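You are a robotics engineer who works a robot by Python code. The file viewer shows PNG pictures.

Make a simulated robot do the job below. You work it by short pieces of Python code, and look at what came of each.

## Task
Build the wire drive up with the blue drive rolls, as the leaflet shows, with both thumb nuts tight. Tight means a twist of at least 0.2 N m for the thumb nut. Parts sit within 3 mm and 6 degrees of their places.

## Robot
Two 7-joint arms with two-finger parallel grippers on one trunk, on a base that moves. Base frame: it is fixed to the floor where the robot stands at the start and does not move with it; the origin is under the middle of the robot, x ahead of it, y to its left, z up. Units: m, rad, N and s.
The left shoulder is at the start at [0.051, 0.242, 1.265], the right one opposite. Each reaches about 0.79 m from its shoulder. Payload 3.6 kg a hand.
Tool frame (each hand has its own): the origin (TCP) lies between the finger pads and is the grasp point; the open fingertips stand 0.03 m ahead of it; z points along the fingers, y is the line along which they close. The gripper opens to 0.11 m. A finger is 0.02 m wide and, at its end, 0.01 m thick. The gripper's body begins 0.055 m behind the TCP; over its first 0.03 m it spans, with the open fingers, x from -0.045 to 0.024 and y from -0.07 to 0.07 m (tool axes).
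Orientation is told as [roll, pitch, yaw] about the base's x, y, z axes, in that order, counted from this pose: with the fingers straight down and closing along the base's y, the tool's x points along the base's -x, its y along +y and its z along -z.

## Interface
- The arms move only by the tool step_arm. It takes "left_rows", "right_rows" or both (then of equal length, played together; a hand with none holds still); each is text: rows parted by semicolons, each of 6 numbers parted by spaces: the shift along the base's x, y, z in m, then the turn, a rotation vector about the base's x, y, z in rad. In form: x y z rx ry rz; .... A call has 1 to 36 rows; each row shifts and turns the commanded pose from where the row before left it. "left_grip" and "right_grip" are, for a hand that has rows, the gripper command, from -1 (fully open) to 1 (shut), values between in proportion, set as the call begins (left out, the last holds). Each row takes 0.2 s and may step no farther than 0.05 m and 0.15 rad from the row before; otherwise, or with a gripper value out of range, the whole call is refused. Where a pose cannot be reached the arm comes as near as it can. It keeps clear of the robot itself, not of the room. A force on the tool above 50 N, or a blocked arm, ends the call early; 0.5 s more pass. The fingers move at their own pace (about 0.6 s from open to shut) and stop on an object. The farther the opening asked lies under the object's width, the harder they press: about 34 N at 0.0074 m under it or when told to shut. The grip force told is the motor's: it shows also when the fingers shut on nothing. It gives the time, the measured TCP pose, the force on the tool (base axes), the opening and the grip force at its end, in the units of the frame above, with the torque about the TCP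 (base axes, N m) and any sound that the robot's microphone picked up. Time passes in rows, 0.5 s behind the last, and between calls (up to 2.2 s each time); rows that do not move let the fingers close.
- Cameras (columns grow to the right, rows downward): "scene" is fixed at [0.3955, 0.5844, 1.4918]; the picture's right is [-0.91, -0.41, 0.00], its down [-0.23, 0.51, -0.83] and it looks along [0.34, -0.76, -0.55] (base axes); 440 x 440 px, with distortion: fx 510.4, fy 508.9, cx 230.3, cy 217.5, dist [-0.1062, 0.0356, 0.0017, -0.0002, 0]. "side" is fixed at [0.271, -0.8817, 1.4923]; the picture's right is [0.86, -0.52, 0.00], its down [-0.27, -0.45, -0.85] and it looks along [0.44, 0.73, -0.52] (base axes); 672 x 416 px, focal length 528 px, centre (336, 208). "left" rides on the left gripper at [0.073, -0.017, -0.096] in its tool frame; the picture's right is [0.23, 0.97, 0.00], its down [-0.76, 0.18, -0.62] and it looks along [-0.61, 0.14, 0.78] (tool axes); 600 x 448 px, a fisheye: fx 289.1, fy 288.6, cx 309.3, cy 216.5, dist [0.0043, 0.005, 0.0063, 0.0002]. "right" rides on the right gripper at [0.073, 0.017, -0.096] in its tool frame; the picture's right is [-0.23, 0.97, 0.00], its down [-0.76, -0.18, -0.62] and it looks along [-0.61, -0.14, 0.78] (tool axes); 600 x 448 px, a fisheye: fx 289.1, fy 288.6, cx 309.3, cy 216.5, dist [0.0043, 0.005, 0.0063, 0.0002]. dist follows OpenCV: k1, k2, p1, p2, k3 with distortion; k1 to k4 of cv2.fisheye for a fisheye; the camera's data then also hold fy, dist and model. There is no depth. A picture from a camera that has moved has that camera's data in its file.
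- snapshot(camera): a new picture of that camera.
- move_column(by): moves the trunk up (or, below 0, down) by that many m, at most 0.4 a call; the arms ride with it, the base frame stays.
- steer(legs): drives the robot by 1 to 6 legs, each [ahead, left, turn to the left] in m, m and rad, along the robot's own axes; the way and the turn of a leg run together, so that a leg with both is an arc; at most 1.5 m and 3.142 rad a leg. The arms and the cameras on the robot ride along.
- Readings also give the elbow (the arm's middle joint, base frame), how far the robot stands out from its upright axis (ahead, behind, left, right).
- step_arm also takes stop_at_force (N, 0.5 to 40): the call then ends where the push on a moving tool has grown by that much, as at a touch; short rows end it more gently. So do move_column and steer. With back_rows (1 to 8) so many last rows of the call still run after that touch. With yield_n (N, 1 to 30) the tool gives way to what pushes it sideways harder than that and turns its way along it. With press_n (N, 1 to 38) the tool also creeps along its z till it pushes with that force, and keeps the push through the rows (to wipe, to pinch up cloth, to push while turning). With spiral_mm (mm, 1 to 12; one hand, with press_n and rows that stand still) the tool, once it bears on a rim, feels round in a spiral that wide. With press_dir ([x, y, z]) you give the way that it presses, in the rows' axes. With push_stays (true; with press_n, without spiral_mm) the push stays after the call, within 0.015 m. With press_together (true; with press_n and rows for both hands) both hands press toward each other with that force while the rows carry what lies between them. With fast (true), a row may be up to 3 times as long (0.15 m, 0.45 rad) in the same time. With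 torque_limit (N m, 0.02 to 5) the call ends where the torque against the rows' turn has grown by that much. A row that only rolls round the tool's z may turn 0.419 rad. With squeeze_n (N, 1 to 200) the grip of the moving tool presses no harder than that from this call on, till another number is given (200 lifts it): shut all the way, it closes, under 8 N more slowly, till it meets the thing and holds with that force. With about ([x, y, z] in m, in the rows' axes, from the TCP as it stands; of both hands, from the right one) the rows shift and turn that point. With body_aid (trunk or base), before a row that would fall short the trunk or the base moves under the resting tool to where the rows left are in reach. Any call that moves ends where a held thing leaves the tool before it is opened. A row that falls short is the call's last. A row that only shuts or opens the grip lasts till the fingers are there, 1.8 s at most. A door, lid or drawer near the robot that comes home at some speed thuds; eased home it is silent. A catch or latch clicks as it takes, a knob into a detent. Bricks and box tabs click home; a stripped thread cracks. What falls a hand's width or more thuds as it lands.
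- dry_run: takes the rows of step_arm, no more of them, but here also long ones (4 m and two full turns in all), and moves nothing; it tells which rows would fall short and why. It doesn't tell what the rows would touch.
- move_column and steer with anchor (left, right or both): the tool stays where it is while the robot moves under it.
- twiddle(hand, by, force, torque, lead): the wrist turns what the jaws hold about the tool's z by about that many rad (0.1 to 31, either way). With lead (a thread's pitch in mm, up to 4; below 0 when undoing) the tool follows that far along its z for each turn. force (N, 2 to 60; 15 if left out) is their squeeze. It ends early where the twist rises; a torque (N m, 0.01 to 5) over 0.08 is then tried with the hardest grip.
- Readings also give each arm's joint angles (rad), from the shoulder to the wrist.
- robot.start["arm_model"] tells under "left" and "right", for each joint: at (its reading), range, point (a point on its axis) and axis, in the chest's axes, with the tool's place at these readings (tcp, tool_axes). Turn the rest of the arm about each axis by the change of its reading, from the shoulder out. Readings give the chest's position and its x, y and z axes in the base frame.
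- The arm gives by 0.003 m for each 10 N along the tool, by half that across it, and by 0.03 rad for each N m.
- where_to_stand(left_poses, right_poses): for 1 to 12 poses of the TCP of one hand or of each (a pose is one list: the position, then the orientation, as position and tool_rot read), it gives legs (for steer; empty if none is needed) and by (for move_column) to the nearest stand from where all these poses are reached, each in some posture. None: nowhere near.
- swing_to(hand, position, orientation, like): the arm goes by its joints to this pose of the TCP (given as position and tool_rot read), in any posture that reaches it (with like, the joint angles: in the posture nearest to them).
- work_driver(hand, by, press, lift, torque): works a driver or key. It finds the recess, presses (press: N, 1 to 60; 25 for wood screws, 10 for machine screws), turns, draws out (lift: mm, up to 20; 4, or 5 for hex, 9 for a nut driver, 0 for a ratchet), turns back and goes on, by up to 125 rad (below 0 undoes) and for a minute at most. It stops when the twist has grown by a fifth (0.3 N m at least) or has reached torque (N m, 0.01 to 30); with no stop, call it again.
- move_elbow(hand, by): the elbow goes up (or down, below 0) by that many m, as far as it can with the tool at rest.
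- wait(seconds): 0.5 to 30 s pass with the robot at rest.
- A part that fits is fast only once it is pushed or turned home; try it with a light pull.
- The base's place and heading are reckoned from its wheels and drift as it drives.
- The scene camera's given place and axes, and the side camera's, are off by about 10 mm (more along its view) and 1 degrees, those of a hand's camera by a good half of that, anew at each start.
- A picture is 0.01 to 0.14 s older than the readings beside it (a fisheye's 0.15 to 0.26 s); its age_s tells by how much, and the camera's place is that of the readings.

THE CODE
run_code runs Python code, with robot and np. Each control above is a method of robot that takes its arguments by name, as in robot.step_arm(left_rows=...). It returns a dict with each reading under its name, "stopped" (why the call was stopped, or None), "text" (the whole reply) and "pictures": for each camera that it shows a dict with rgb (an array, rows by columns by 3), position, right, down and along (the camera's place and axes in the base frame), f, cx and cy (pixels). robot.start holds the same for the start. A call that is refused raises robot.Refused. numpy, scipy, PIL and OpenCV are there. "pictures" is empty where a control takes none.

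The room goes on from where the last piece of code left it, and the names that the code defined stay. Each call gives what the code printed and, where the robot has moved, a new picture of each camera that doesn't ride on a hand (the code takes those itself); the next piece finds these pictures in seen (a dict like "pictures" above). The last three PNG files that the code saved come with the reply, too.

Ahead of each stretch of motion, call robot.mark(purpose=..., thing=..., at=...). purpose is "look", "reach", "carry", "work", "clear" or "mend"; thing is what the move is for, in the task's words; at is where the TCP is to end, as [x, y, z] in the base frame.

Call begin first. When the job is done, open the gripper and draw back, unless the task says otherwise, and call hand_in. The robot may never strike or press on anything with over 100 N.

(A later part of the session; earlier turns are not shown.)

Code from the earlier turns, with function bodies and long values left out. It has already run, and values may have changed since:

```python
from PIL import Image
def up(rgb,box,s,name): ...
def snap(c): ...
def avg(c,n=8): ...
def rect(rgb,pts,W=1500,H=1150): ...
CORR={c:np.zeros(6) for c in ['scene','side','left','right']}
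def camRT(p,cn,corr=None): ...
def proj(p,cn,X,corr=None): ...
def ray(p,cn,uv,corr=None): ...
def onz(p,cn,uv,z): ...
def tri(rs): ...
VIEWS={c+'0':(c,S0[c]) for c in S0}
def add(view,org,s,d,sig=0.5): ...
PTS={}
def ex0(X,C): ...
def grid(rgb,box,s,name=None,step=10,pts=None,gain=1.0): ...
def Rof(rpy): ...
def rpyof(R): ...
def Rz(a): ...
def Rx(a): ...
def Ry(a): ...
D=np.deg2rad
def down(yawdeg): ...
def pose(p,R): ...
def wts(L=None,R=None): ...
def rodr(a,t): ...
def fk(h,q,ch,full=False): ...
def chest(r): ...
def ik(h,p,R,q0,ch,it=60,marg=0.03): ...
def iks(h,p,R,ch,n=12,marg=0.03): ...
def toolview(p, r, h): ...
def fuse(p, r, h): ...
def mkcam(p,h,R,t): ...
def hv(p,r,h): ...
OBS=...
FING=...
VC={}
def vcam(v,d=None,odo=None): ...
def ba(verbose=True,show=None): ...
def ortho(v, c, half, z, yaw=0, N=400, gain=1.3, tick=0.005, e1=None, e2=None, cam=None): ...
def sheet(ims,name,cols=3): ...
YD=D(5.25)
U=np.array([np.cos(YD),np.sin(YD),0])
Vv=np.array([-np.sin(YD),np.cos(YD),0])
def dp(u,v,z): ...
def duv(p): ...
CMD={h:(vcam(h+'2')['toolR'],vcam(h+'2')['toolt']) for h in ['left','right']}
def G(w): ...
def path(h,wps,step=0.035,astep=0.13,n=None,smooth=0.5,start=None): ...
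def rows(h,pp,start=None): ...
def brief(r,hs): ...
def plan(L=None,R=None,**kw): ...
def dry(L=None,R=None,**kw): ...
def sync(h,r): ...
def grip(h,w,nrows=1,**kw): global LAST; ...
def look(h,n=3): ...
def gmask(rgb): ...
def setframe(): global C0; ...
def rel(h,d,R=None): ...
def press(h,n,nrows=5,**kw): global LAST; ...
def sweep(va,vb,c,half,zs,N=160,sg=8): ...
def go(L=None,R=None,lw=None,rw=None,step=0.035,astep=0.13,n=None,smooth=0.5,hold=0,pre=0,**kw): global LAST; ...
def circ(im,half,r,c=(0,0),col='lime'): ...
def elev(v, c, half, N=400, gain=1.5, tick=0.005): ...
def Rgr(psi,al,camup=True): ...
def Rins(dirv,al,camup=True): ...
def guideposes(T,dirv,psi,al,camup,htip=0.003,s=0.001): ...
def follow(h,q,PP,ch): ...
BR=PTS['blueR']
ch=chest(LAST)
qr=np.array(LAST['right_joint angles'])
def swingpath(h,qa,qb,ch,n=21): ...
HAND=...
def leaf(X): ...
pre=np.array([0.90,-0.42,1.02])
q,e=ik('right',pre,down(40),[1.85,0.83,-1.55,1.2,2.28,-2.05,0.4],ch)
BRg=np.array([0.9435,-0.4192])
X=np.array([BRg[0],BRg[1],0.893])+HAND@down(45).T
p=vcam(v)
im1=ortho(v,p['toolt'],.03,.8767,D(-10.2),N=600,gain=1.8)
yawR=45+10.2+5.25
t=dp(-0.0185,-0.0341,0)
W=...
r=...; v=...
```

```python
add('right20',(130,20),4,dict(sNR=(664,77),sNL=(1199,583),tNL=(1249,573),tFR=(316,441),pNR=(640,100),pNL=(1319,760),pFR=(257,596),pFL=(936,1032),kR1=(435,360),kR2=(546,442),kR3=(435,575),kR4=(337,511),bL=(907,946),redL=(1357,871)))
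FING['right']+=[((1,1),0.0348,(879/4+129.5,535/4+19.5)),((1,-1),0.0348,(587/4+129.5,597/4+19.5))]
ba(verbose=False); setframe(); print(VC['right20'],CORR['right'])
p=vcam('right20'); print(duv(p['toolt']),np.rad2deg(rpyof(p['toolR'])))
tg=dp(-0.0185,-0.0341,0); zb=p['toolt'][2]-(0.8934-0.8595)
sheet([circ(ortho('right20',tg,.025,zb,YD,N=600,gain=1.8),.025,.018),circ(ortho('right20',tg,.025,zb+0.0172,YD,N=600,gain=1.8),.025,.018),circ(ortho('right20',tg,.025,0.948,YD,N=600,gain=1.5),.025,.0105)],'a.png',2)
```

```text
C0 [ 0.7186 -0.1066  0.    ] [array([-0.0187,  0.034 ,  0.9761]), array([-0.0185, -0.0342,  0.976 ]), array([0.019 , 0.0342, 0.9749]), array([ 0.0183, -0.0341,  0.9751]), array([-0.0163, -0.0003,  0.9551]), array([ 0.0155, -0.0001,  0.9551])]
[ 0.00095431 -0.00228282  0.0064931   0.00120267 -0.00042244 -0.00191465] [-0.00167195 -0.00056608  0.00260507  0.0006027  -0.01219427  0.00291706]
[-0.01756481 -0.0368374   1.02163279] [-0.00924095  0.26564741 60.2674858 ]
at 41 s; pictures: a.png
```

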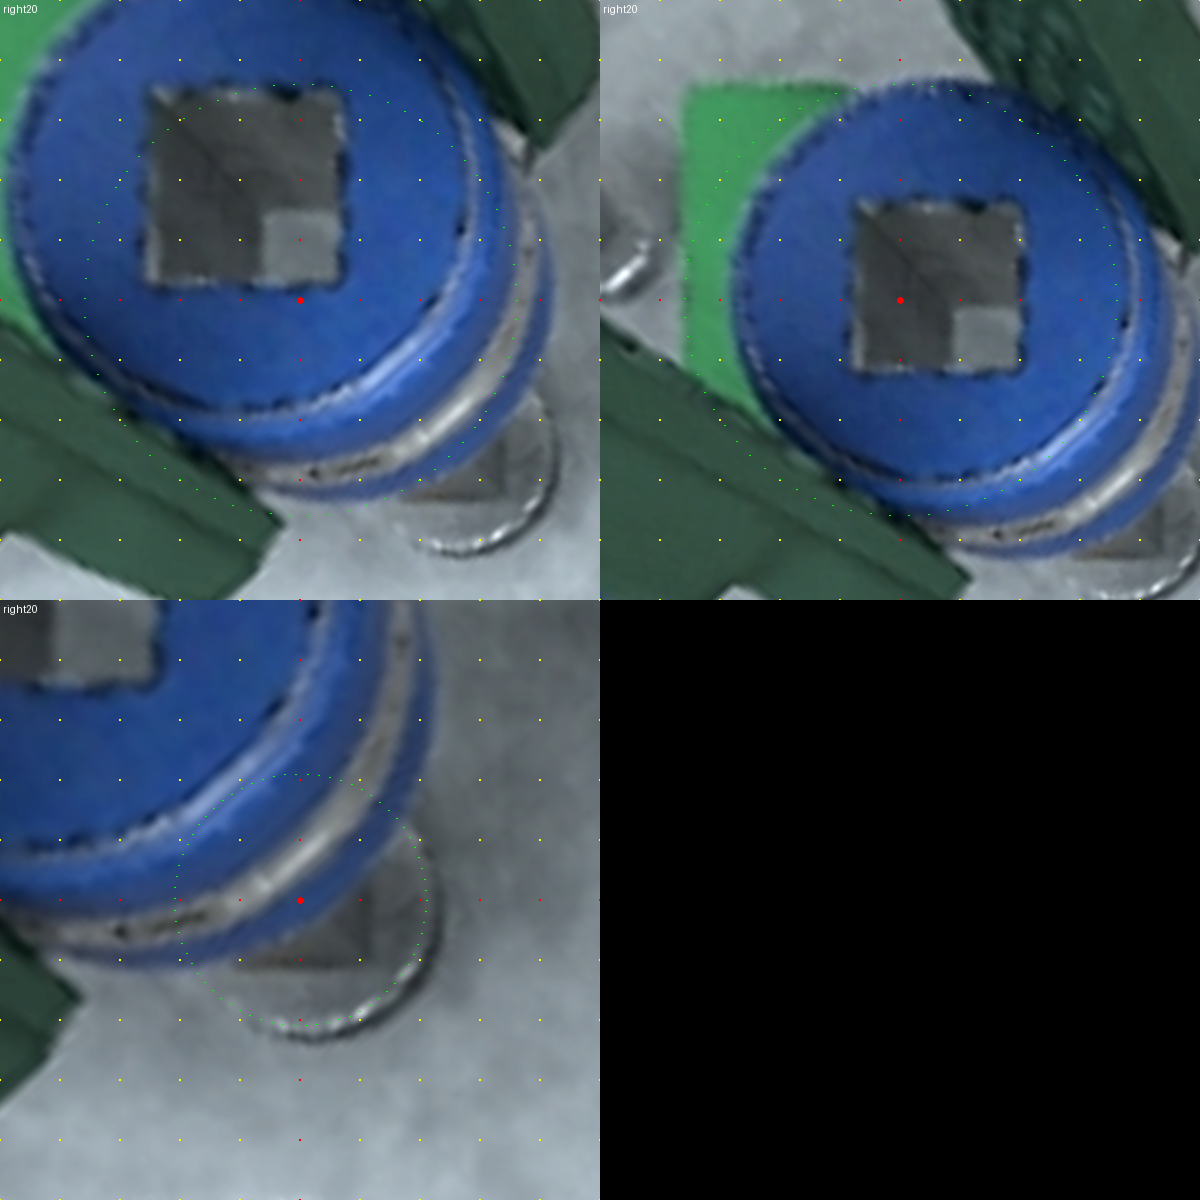

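```python
r=robot.wait(seconds=0.5); LAST=r; brief(r,['right']); print(r['chest position'],r['robot x, y, heading'])
v=look('right')
print(np.abs(VIEWS[v][1]['rgb'].astype(int)-VIEWS['right20'][1]['rgb']).mean())
grid(VIEWS[v][1]['rgb'],(130,20,500,300),4,'a.png',gain=1.3)
vl=look('left')
X=VIEWS[v][1]['toolt']+np.array([[sx*0.01,sy*0.018,0.03] for sx,sy in [(1,1),(-1,1),(-1,-1),(1,-1)]])@VIEWS[v][1]['toolR'].T
grid(VIEWS[vl][1]['rgb'],(40,110,240,290),6,'b.png',gain=1.6,pts=[proj(vcam(vl),'left',x) for x in list(X)+[PTS[k] for k in ['dL','dR','kL1','kL2','pNL','pNR','sNL']]])
print(fk('right',r['right_joint angles'],chest(r))[0],fk('left',r['left_joint angles'],chest(r))[0],r['left_position'])
```

```text
right pos [ 0.7033 -0.1423  1.0159] rot [-0.1  0.3 60.4] err mm [-0.2  0.5  0.9] mrad [-5.  1. -0.] F [-1.2, -0.1, -0.9] T [0.0, 0.01, 0.02] w 0.0348 ff 30.3 
   q [1.965, 0.456, -1.62, 1.862, 2.375, -1.899, 1.134] elbow [0.6777, -0.4293, 1.2061]
t 41.8 stopped None {'left_mean force': [-0.26, -0.2, 0.31], 'right_mean force': [-0.07, 0.14, -0.84]}
[0.3134, -0.1376, 1.1486] [0.2458, -0.1521, 0.176]
right21 fused [ 0.7037 -0.1427  1.0156] minus cmd [0.2 0.1 0.6]
7.596194196428572
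left22 fused [0.6194 0.1603 1.0199] minus cmd [-0.6  0.3 -0.1]
[ 0.70310703 -0.14324646  1.01644704] [0.61916923 0.16017933 1.02104746] [0.6193, 0.1609, 1.0195]
at 42 s; pictures: scene, side, a.png, b.png
```

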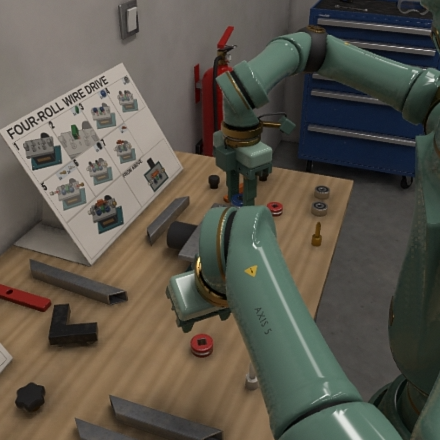

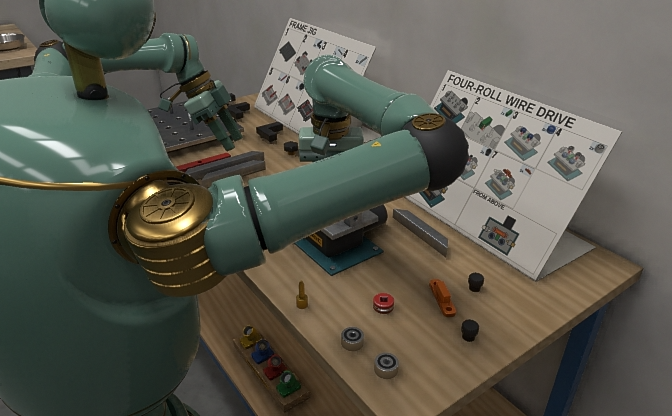

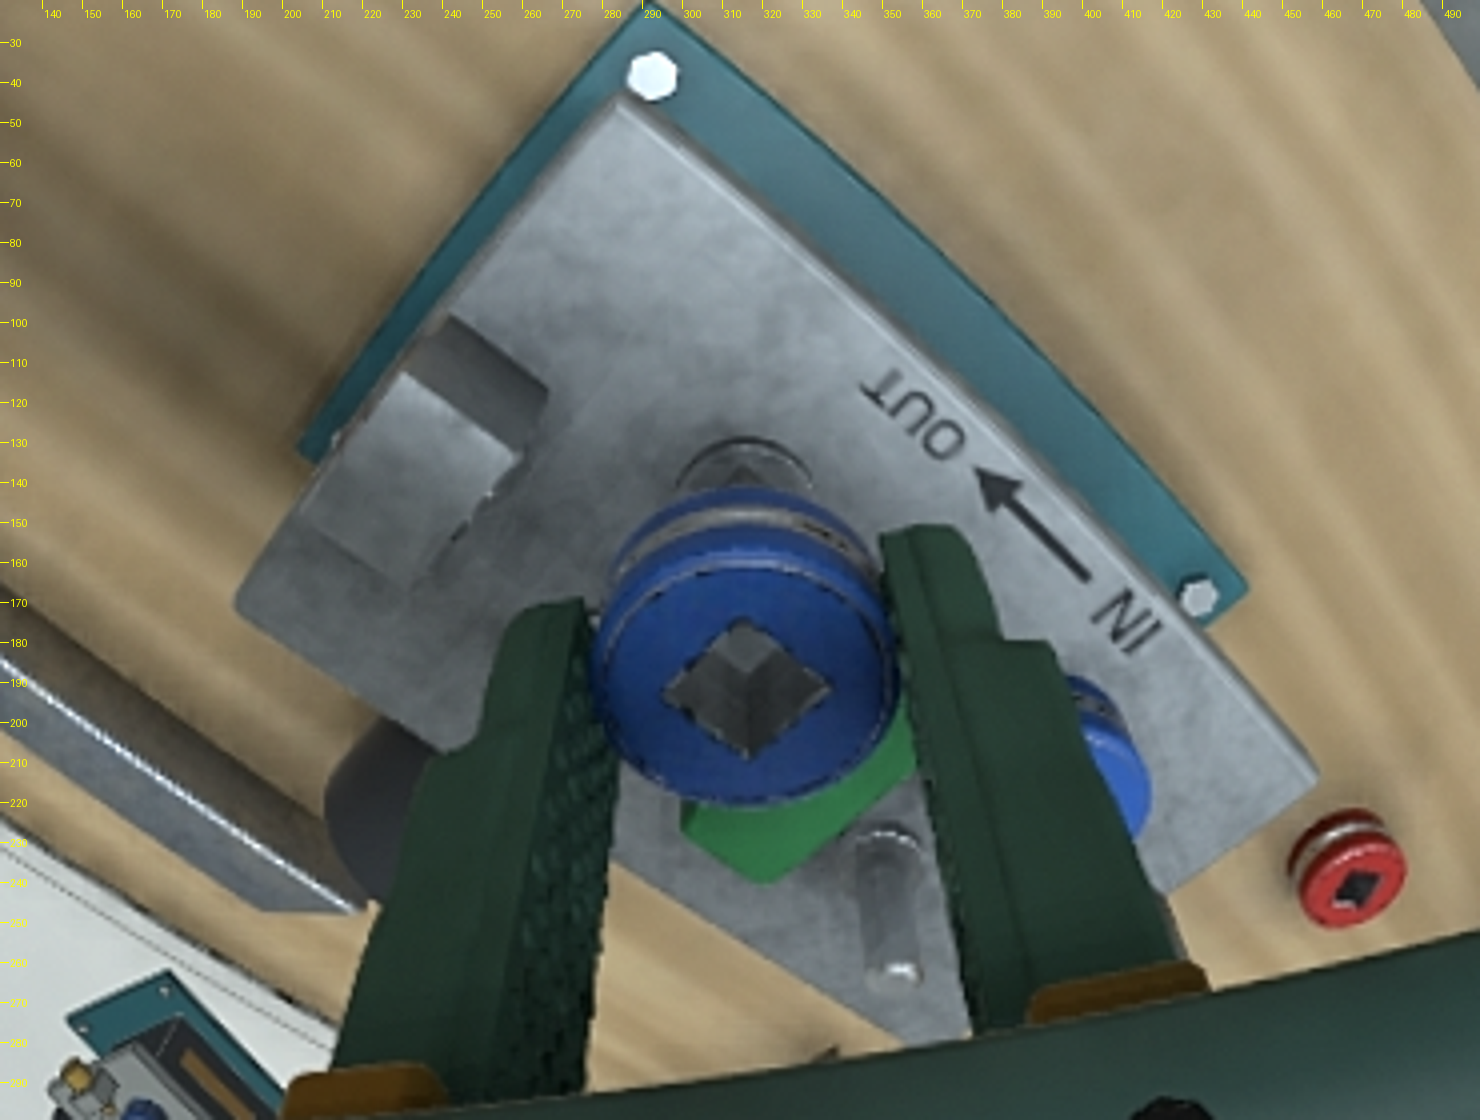

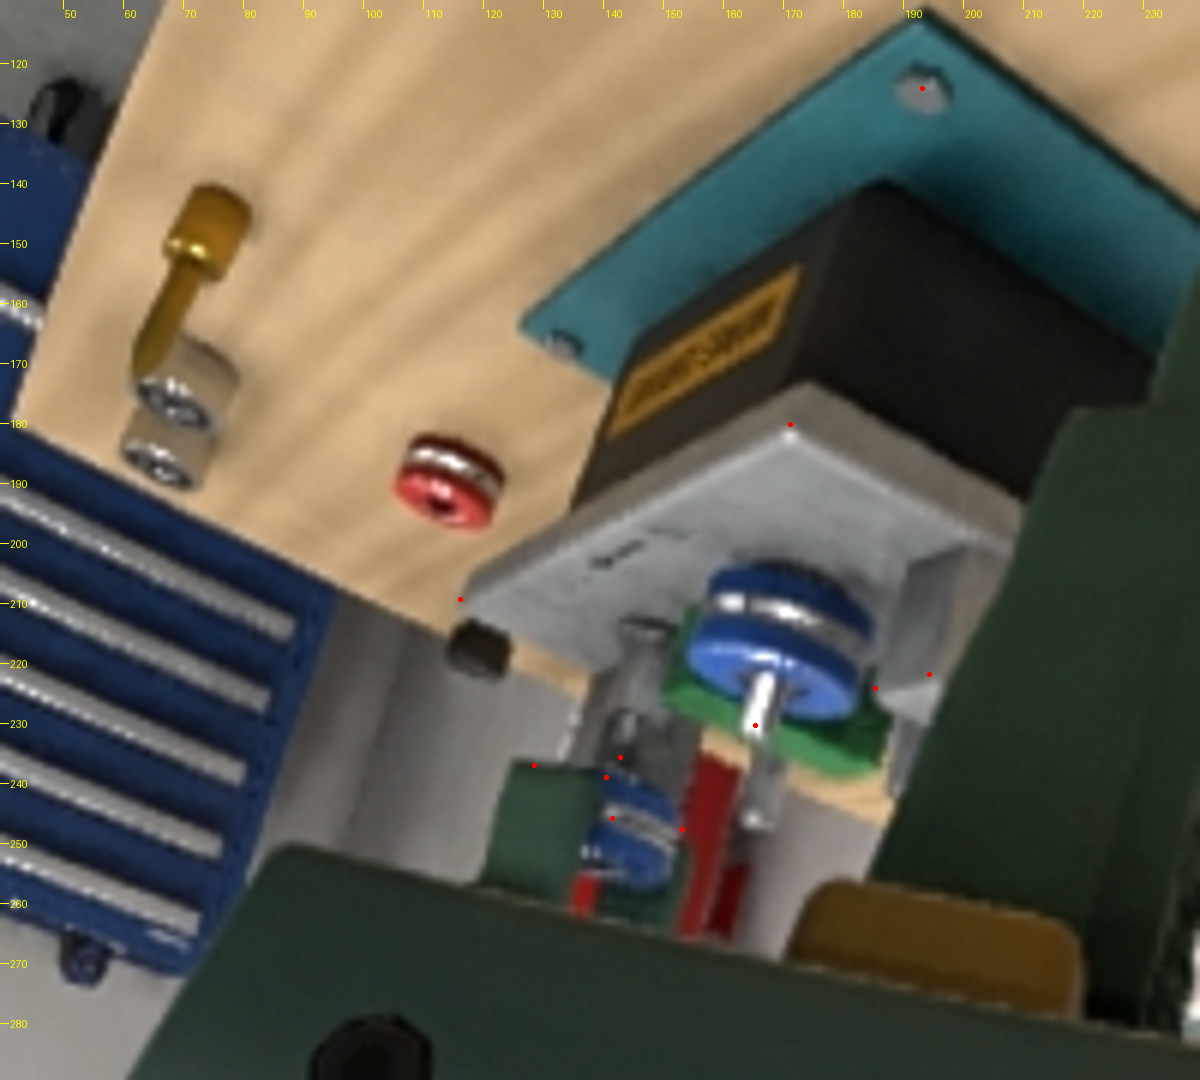

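```python
OBS=[o for o in OBS if o[0] not in('right20','right17')]
add('right21',(130,20),4,dict(sNR=(652,76),sNL=(1198,597),tNL=(1250,589),tFR=(297,450),pNR=(619,101),pNL=(1321,780),pFR=(232,607),kR1=(406,372),kR2=(520,457),kR3=(403,592),kR4=(303,528),bL=(897,975),redL=(1357,888)))
_look=look
def look(h,n=3,w=True):
    global LAST
    if w: LAST=robot.wait(seconds=0.5)
    return _look(h,n)
ba(verbose=False); setframe(); print({v:(VC[v]*1000).round(1).tolist() for v in VC},CORR['right'])
p=vcam('right21'); print(duv(p['toolt']),np.rad2deg(rpyof(p['toolR'])))
tg=dp(-0.0185,-0.0341,0); zb=p['toolt'][2]-(0.8934-0.8595)
sheet([circ(ortho('right21',tg,.025,zb,YD,N=600,gain=1.8),.025,.018),circ(ortho('right21',tg,.025,zb+0.0172,YD,N=600,gain=1.8),.025,.018),circ(ortho('right21',tg,.025,0.948,YD,N=600,gain=1.5),.025,.0105)],'a.png',2)
```

```text
C0 [ 0.7188 -0.1069  0.    ] [array([-0.0187,  0.0341,  0.9759]), array([-0.0186, -0.0341,  0.9758]), array([0.0191, 0.0342, 0.9747]), array([ 0.0182, -0.0342,  0.9749]), array([-0.0162, -0.0003,  0.9549]), array([ 0.0156, -0.0002,  0.9549])]
{'odo': [-1.6, -1.1, 7.6], 'fp': [-0.3, 0.6, -0.1], 'left0': [-0.1, 0.1, 0.0, 0.2, 0.4, 0.0], 'right0': [0.1, -0.1, -0.0, -0.5, -0.3, -0.2], 'left1': [-0.3, 0.1, 0.4, -0.4, 0.1, -0.3], 'right1': [-0.2, 0.3, -0.2, -0.1, 1.6, 0.7], 'left2': [0.8, 0.2, -0.0, -0.6, -1.4, -1.2], 'right2': [1.1, -0.1, 0.4, 0.2, -1.1, -1.1], 'left6': [-0.3, -0.4, 0.0, 0.3, 0.5, -0.6], 'left9': [-0.5, 0.3, -0.5, -0.1, -0.2, 0.3], 'left11': [0.1, -0.5, -0.1, -0.2, 0.1, 0.1], 'left14': [0.2, 1.0, 0.0, 1.4, -1.6, 0.7], 'right17': [-0.7, -0.6, 0.1, -0.1, 1.0, 0.3], 'right20': [1.0, -2.3, 6.5, 1.2, -0.4, -1.9], 'right21': [-0.6, -0.9, 0.0, 0.0, 0.3, -0.4]} [-0.00144675 -0.00046297  0.00331764  0.00209946 -0.01325766  0.00359659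]
[-0.01903038 -0.03504941  1.01561736] [-0.01111961  0.25354671 60.36049226]
at 42 s; pictures: a.png
```

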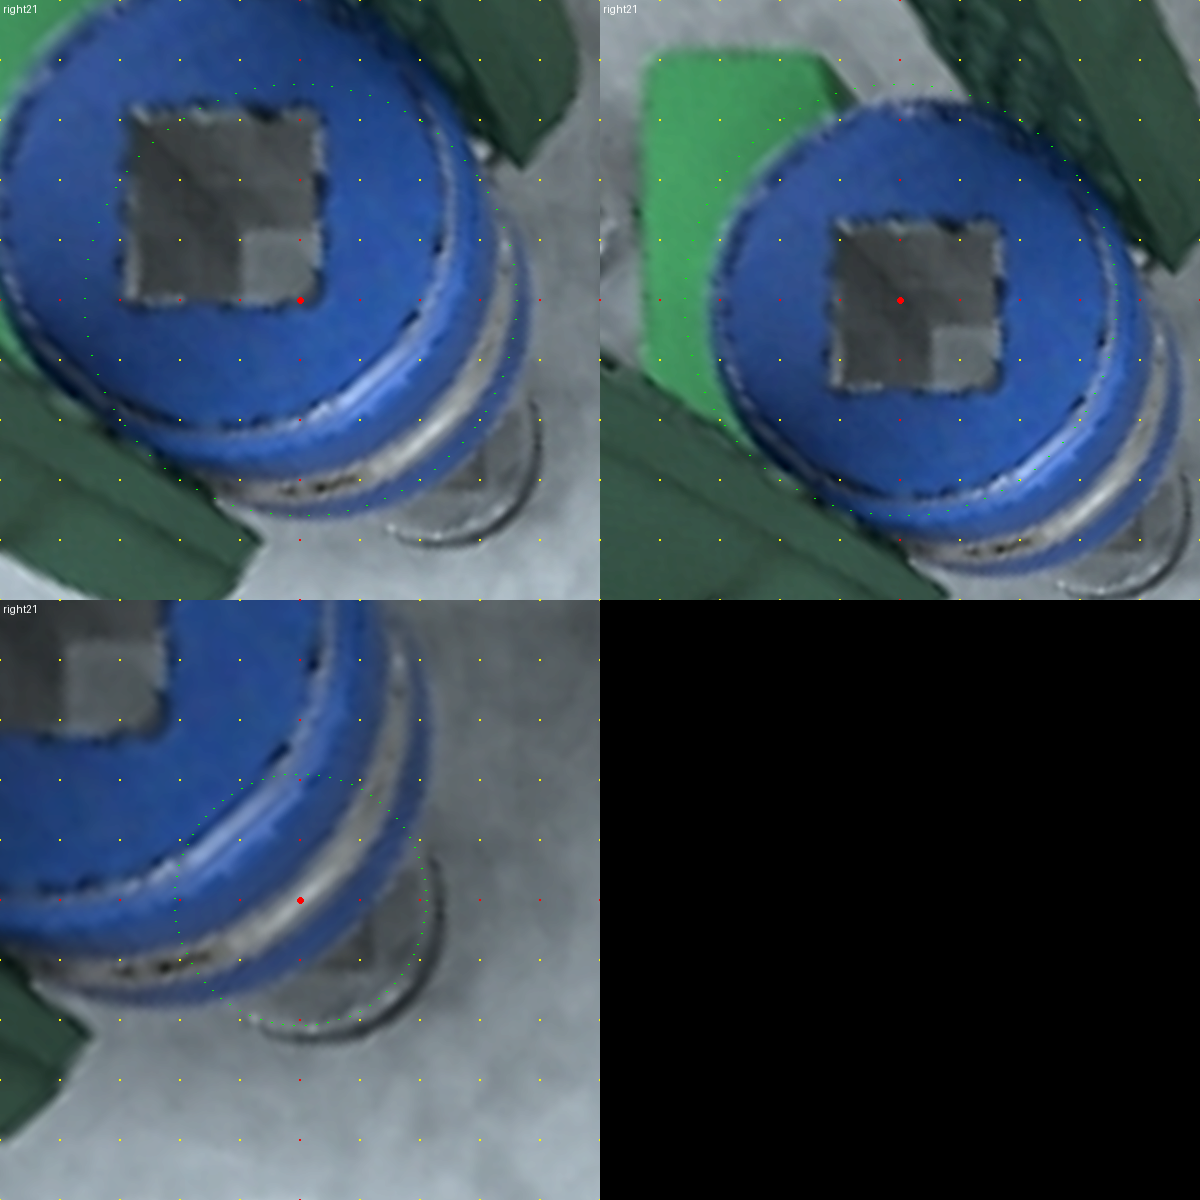

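```python
t=CMD['right'][1]+0.0007*U+0.0012*Vv
r=go(R=[((t[0],t[1],1.009),None),((t[0],t[1],0.978),None)],step=0.006,smooth=0,stop_at_force=8)
v=look('right',w=False)
grid(VIEWS[v][1]['rgb'],(180,70,450,280),4,'a.png',gain=1.6)
```

```text
right pos [ 0.7034 -0.1411  0.9816] rot [ 0.1  0.1 60.4] err mm [-0.7  0.5  3.6] mrad [-0.  1. -0.] F [-0.4, -0.1, 1.4] T [-0.03, 0.01, -0.02] w 0.0348 ff 30.4 
   q [1.89, 0.456, -1.637, 1.876, 2.271, -1.852, 1.124] elbow [0.6814, -0.4285, 1.1807]
t 44.3 stopped stopped in row 8 (right hand): the force on the tool changed by as much as was asked; the commanded pose now lies on the row's line, as far along as the tool got {'stopped in row 8 (right hand)': "the force on the tool changed by as much as was asked; the commanded pose now lies on the row's line, as far along as the tool got"}
right23 fused [ 0.704  -0.1414  0.9821] minus cmd [0. 0. 0.]
at 44 s; pictures: scene, side, a.png
```

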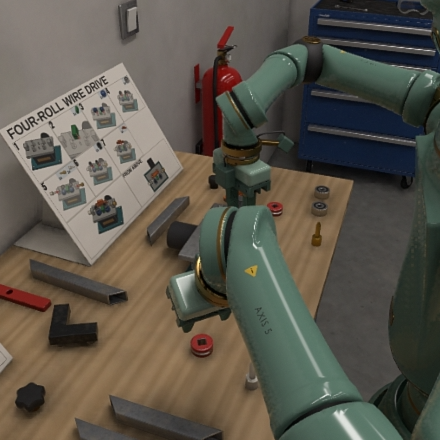

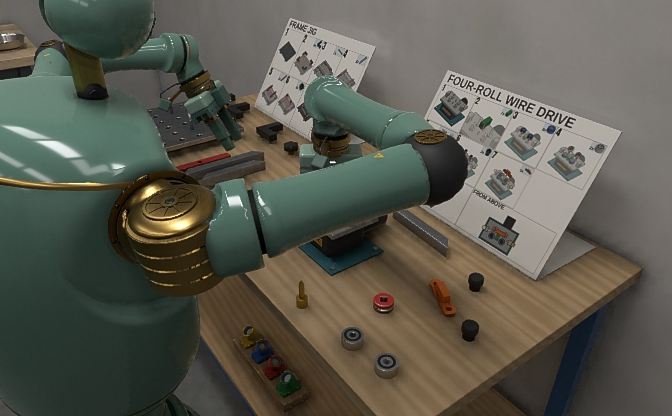

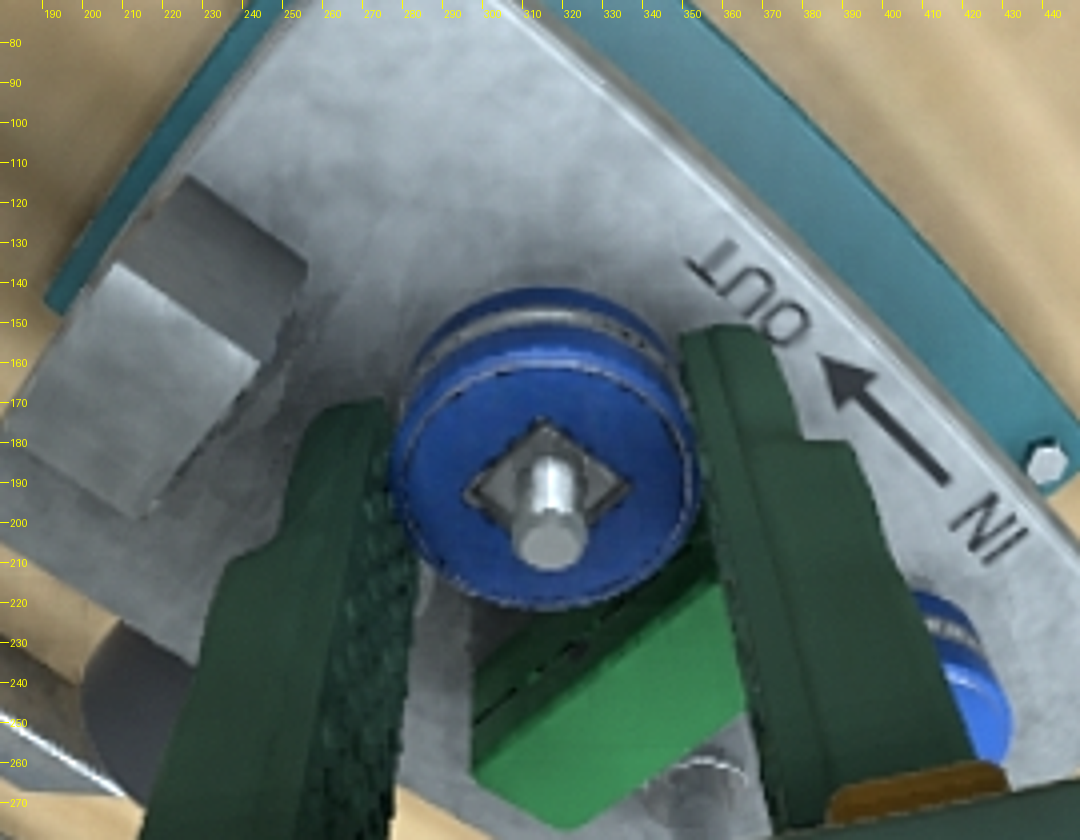

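```python
robot.mark(purpose='clear',thing='blue drive roll (right)',at=[0.704,-0.1414,1.08])
r=grip('right',0.043)
r=robot.move_column(by=0.10); LAST=r
for h in ['left','right']: sync(h,r)
brief(r,['left','right']); print(r['chest position'])
v=look('right')
B1=PTS['be1']; B2=PTS['be2']; print(B1,B2)
t=B1-down(45.25)@[0.0025,0,0]
W=[((0.66,-0.28,1.04),down(52)),((t[0],t[1],0.97),down(45.25)),((t[0],t[1],0.918),None)]
dry(R=W)
grid(VIEWS[v][1]['rgb'],(130,0,500,290),4,'b.png',gain=1.3)
```

```text
right pos [ 0.7041 -0.1408  0.9821] rot [ 0.1  0.2 60.4] err mm [0.1 0.6 0. ] mrad [-2.  2. -0.] F [0.1, 0.7, 0.1] T [-0.03, 0.0, 0.03] w 0.0427 ff 0.1 
   q [1.89, 0.456, -1.639, 1.878, 2.269, -1.85, 1.124] elbow [0.6814, -0.4285, 1.1807]
t 44.8 stopped None {'left_mean force': [-0.16, 0.26, -0.07], 'right_mean force': [0.0, 0.48, 0.69]}
left pos [0.6208 0.1614 1.1179] rot [  0.  -27.7 -40.4] err mm [-0.3  0.3 -1. ] mrad [-0.  1.  2.] F [0.1, -0.1, -0.6] T [-0.02, 0.01, 0.0] w 0.0428 ff 0.0 
   q [1.391, 1.22, -1.096, 2.224, 2.037, -1.567, 0.565] elbow [0.3364, 0.3985, 1.2237]
right pos [ 0.7048 -0.1398  1.0809] rot [ 0.2  0.3 60.3] err mm [ 0.2  0.4 -0.2] mrad [ 1.  1. -1.] F [0.4, 0.5, 0.4] T [-0.02, -0.03, -0.03] w 0.0427 ff 0.1 
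   q [1.918, 0.407, -1.796, 1.745, 2.295, -1.696, 0.935] elbow [0.648, -0.4237, 1.3117]
t 46.6 stopped None {}
[0.283, -0.1427, 1.2457]
right24 fused [ 0.7045 -0.1405  1.0805] minus cmd [-0.1 -0.3 -0.6]
[ 0.60852996 -0.37312297  0.87613811] [ 0.62269909 -0.44526216  0.87613224]
11 rows: every row is in reach
at 47 s; pictures: scene, side, b.png
```

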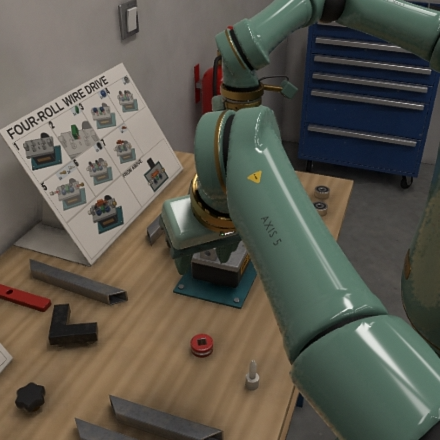

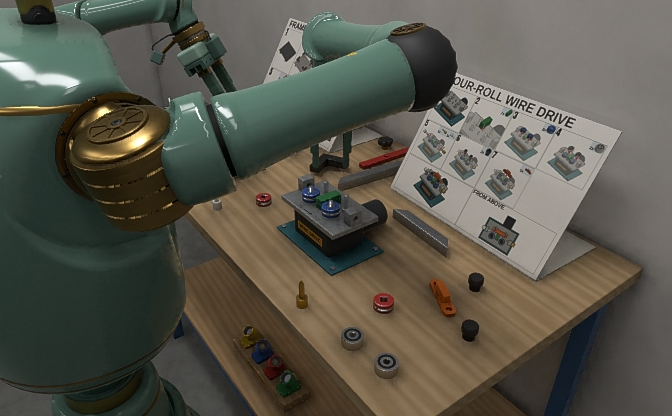

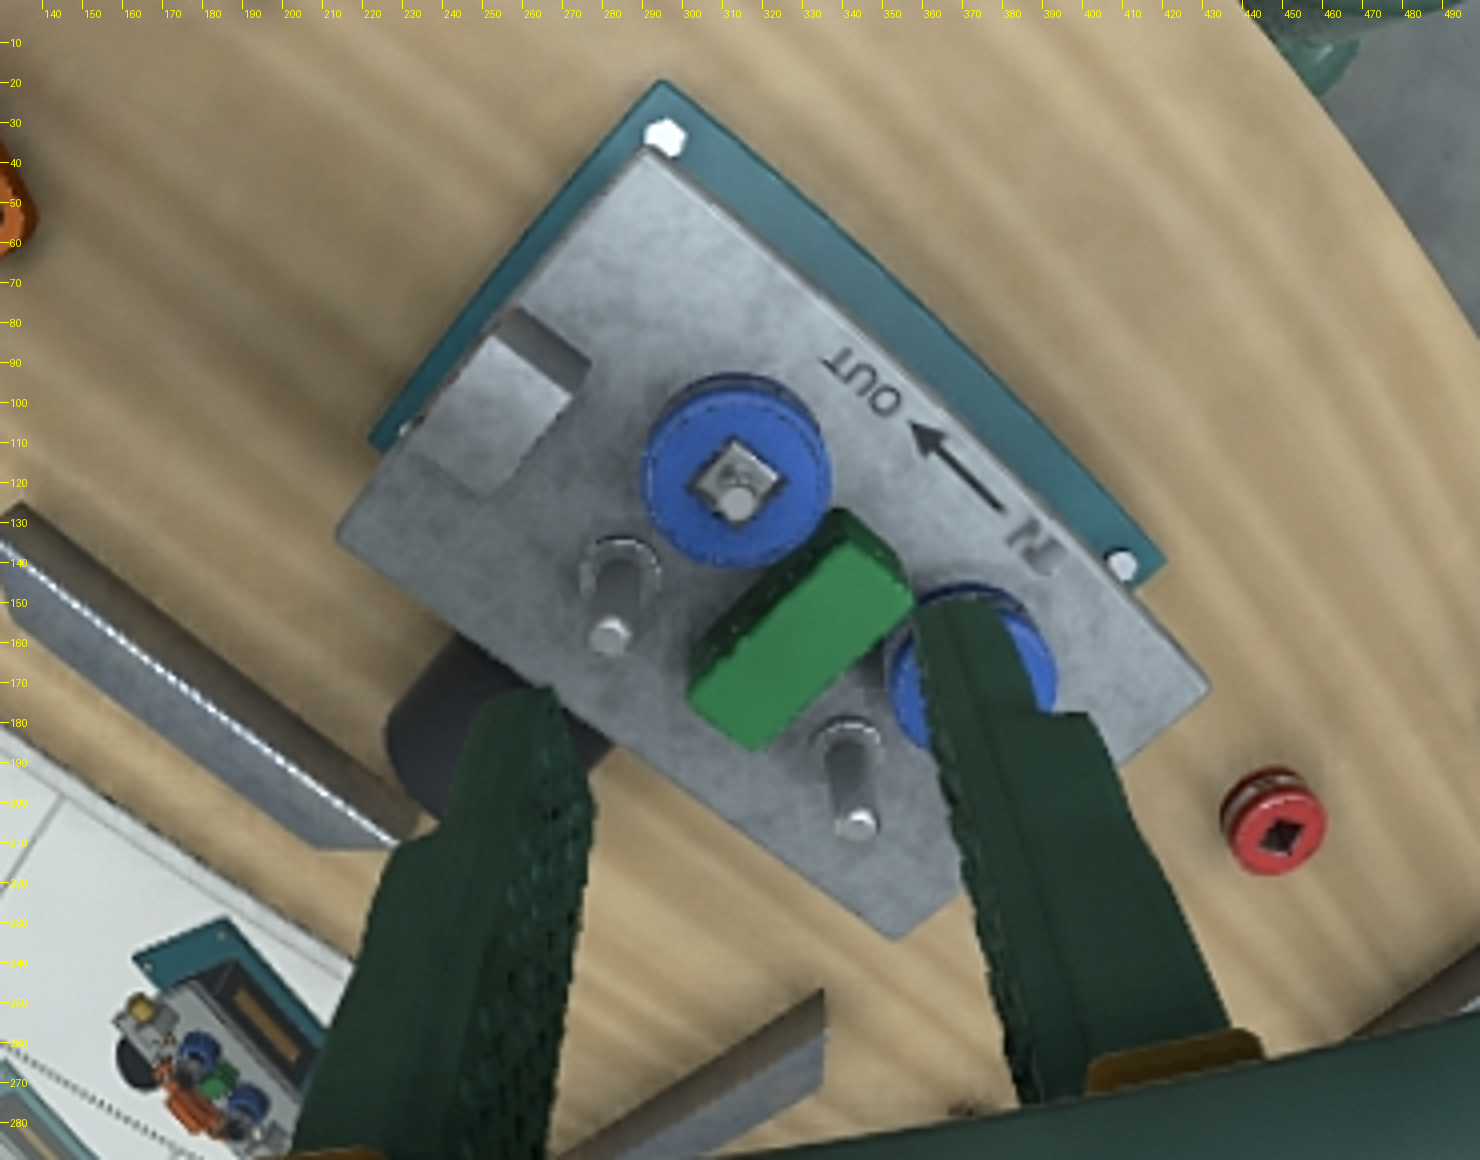

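```python
add('right24',(130,0),4,dict(sNR=(664,138),sNL=(1122,565),tNL=(1168,560),tFR=(368,440),tNR=(662,78),pNR=(648,150),pNL=(1212,688),pFR=(334,537),pFL=(895,942),kR1=(495,336),kR2=(573,399),kR3=(487,499),bL=(856,826),bR=(608,638),dR=(737,503),redL=(1282,836)))
ba(verbose=False); setframe(); print(VC['right24'])
robot.mark(purpose='reach',thing='pressure roll (bearing) 1',at=[float(t[0]),float(t[1]),0.896])
r=go(R=W,rw=0.052,smooth=0.5,step=0.04)
v=look('right')
sheet([circ(ortho(v,B1,.03,.8764,0,N=600,gain=1.3),.03,.018),Image.fromarray(VIEWS[v][1]['rgb'])],'a.png',2)
```

```text
C0 [ 0.719  -0.1069  0.    ] [array([-0.0187,  0.0341,  0.9759]), array([-0.0186, -0.0341,  0.9758]), array([0.0191, 0.0342, 0.9747]), array([ 0.0182, -0.0342,  0.9749]), array([-0.0163, -0.0002,  0.9549]), array([ 0.0155, -0.0001,  0.9549])]
[-0.0009633  -0.0012752   0.00046293 -0.00099502 -0.00021535  0.00105697]
right pos [ 0.6092 -0.3718  0.917 ] rot [ 0.1 -0.4 45. ] err mm [-1.1 -0.5 -1. ] mrad [ 6. -4. -4.] F [-0.1, -0.8, 0.1] T [0.02, -0.01, 0.01] w 0.0517 ff 0.0 
   q [1.593, 1.192, -2.033, 2.309, 1.574, -1.419, 0.993] elbow [0.5308, -0.6268, 1.2217]
t 49.4 stopped None {}
right25 fused [ 0.61   -0.3723  0.9181] minus cmd [-0.3 -0.9  0.1]
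at 50 s; pictures: scene, side, a.png
```

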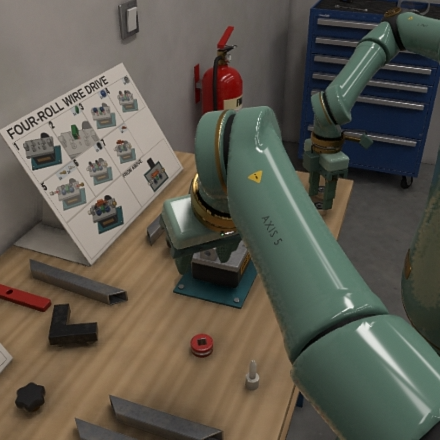

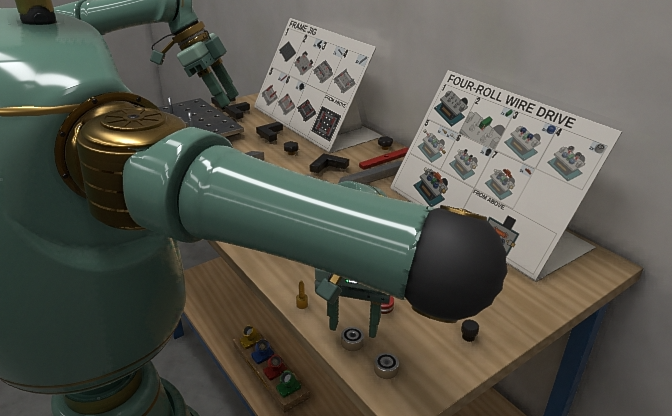

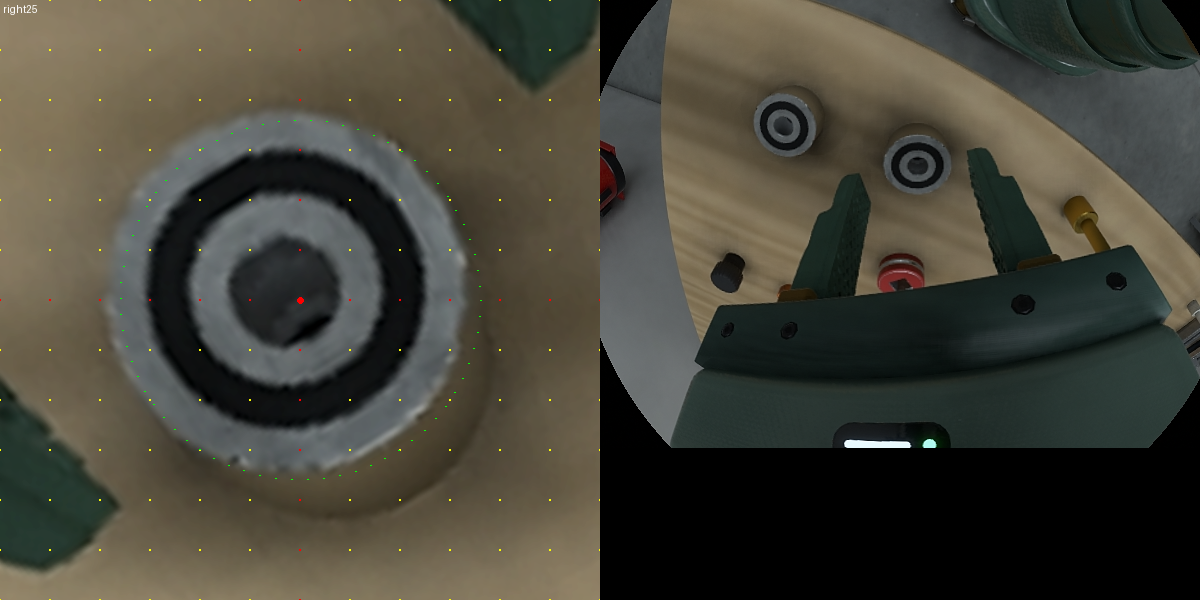

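```python
t=CMD['right'][1]+[0.0013,0.0024,0]
r=go(R=[((t[0],t[1],0.896),None)],step=0.015)
r=grip('right',0.026); zg=r['right_position'][2]
t=dp(0.0186,0.0341,0)-down(45.25)@[0.0025,0,0]
W=[((0.615,-0.362,0.965),None),((0.66,-0.26,1.04),None),((t[0],t[1],1.04),down(45.25)),((t[0],t[1],1.019),None)]
dry(R=W)
if 0.032<r['right_grip_width']<0.038:
    robot.mark(purpose='carry',thing='pressure roll (bearing) 1',at=[float(t[0]),float(t[1]),0.985])
    r=go(R=W,smooth=0.4,step=0.04)
    v=look('right')
    grid(VIEWS[v][1]['rgb'],(130,0,500,290),4,'a.png',gain=1.3)
```

```text
right pos [ 0.6111 -0.3692  0.8953] rot [ 0.1 -0.4 45. ] err mm [-0.5 -0.3 -0.7] mrad [ 6. -4. -4.] F [-0.1, -0.5, 0.3] T [0.0, 0.0, -0.02] w 0.0517 ff 0.0 
   q [1.534, 1.157, -2.04, 2.264, 1.506, -1.368, 0.993] elbow [0.5365, -0.6237, 1.214]
t 50.7 stopped None {}
right pos [ 0.6109 -0.3699  0.8976] rot [ 0.1 -0.4 45. ] err mm [-0.7 -1.   1.6] mrad [ 6. -4. -4.] F [0.4, 0.2, 0.9] T [-0.05, 0.0, -0.05] w 0.0353 ff 32.1 
   q [1.536, 1.157, -2.04, 2.265, 1.508, -1.368, 0.993] elbow [0.5365, -0.6237, 1.214]
t 51.3 stopped None {'left_mean force': [-0.12, -0.05, -0.19], 'right_mean force': [-0.18, 0.21, -0.06]}
14 rows: every row is in reach
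right pos [ 0.7364 -0.0699  1.0204] rot [ 0.1 -0.5 45. ] err mm [ 0.3 -0.5  1.4] mrad [ 6. -5. -4.] F [0.7, 0.2, -1.1] T [0.01, -0.01, 0.01] w 0.0353 ff 31.2 
   q [1.759, 0.162, -1.819, 1.403, 2.176, -1.613, 1.086] elbow [0.6571, -0.346, 1.2641]
t 54.2 stopped None {}
right26 fused [ 0.7361 -0.0709  1.0192] minus cmd [-0.  -1.4  0.2]
at 55 s; pictures: scene, side, a.png
```

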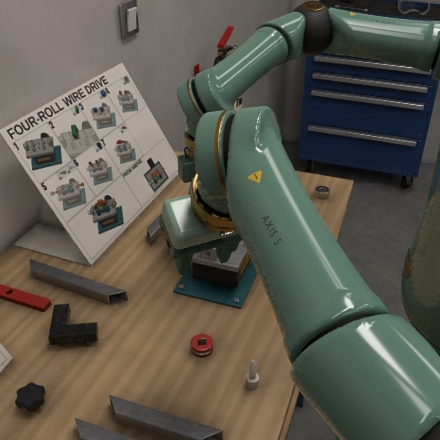

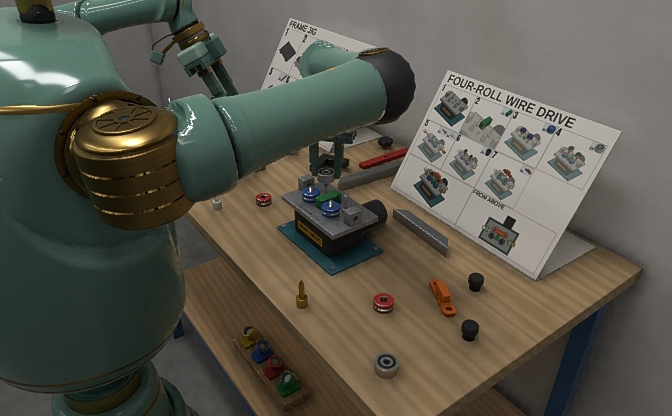

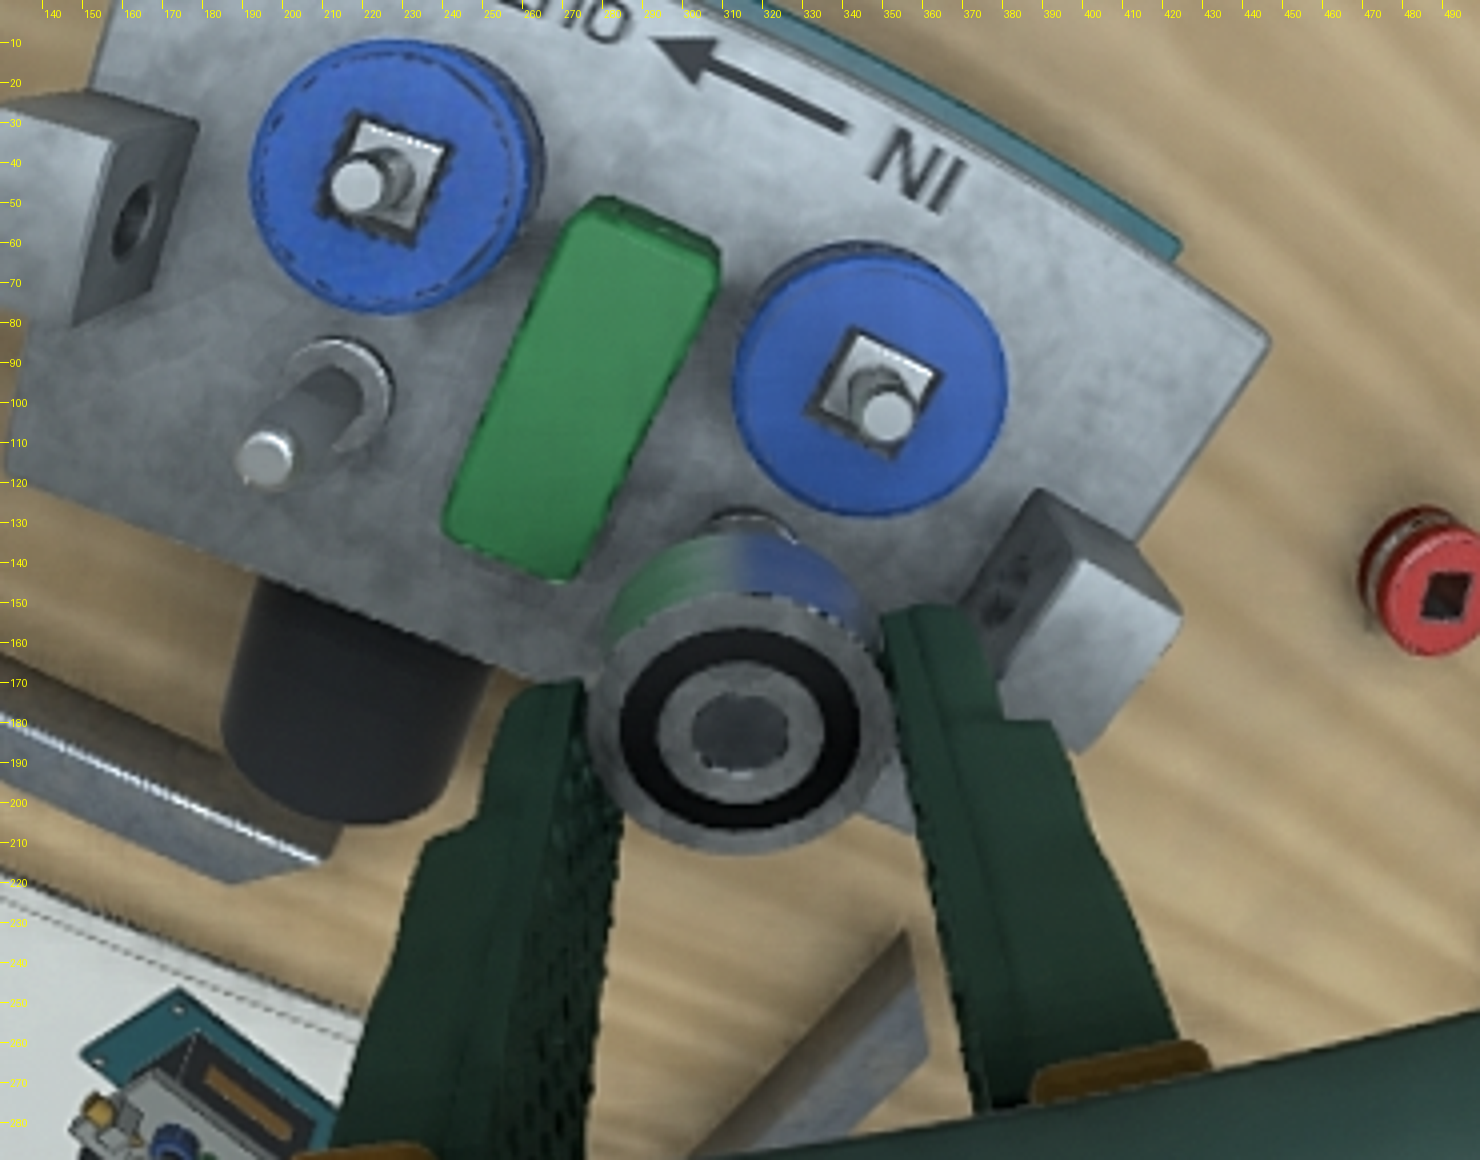

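```python
add('right26',(130,0),4,dict(dR=(357,187),dL=(887,415),bR=(265,461),pNL=(1273,341),kL2=(1083,560),kL1=(1185,615),kL4=(1080,756),kR2=(111,142),kR3=(72,328),redL=(1446,596),tNL=(1184,243)))
ba(verbose=False); setframe(); print(VC['right26'])
p=vcam('right26'); print(duv(p['toolt']),np.rad2deg(rpyof(p['toolR'])))
tg=dp(0.0186,0.0341,0); zb=p['toolt'][2]-(0.8963-0.8595)
sheet([circ(ortho('right26',tg,.025,zb,YD,N=600,gain=1.5),.025,.018),circ(circ(ortho('right26',tg,.025,zb+0.017,YD,N=600,gain=1.5),.025,.018),.025,.0138),circ(ortho('right26',tg,.025,0.948,YD,N=600,gain=1.5),.025,.0085),circ(ortho('right26',dp(0.0186,-0.0341,0),.025,0.948,YD,N=600,gain=1.5),.025,.0085)],'a.png',2)
```

```text
C0 [ 0.7191 -0.1069  0.    ] [array([-0.0188,  0.0341,  0.9759]), array([-0.0186, -0.0341,  0.9759]), array([0.019 , 0.0342, 0.9748]), array([ 0.0184, -0.0342,  0.975 ]), array([-0.0164, -0.0002,  0.955 ]), array([ 0.0154, -0.0001,  0.955 ])]
[-0.00064133 -0.00019294 -0.0004523  -0.00038801 -0.00000907 -0.0006508 ]
[0.01956266 0.03416383 1.01879666] [ 0.08518772 -0.39777901 45.10159964]
at 55 s; pictures: a.png
```

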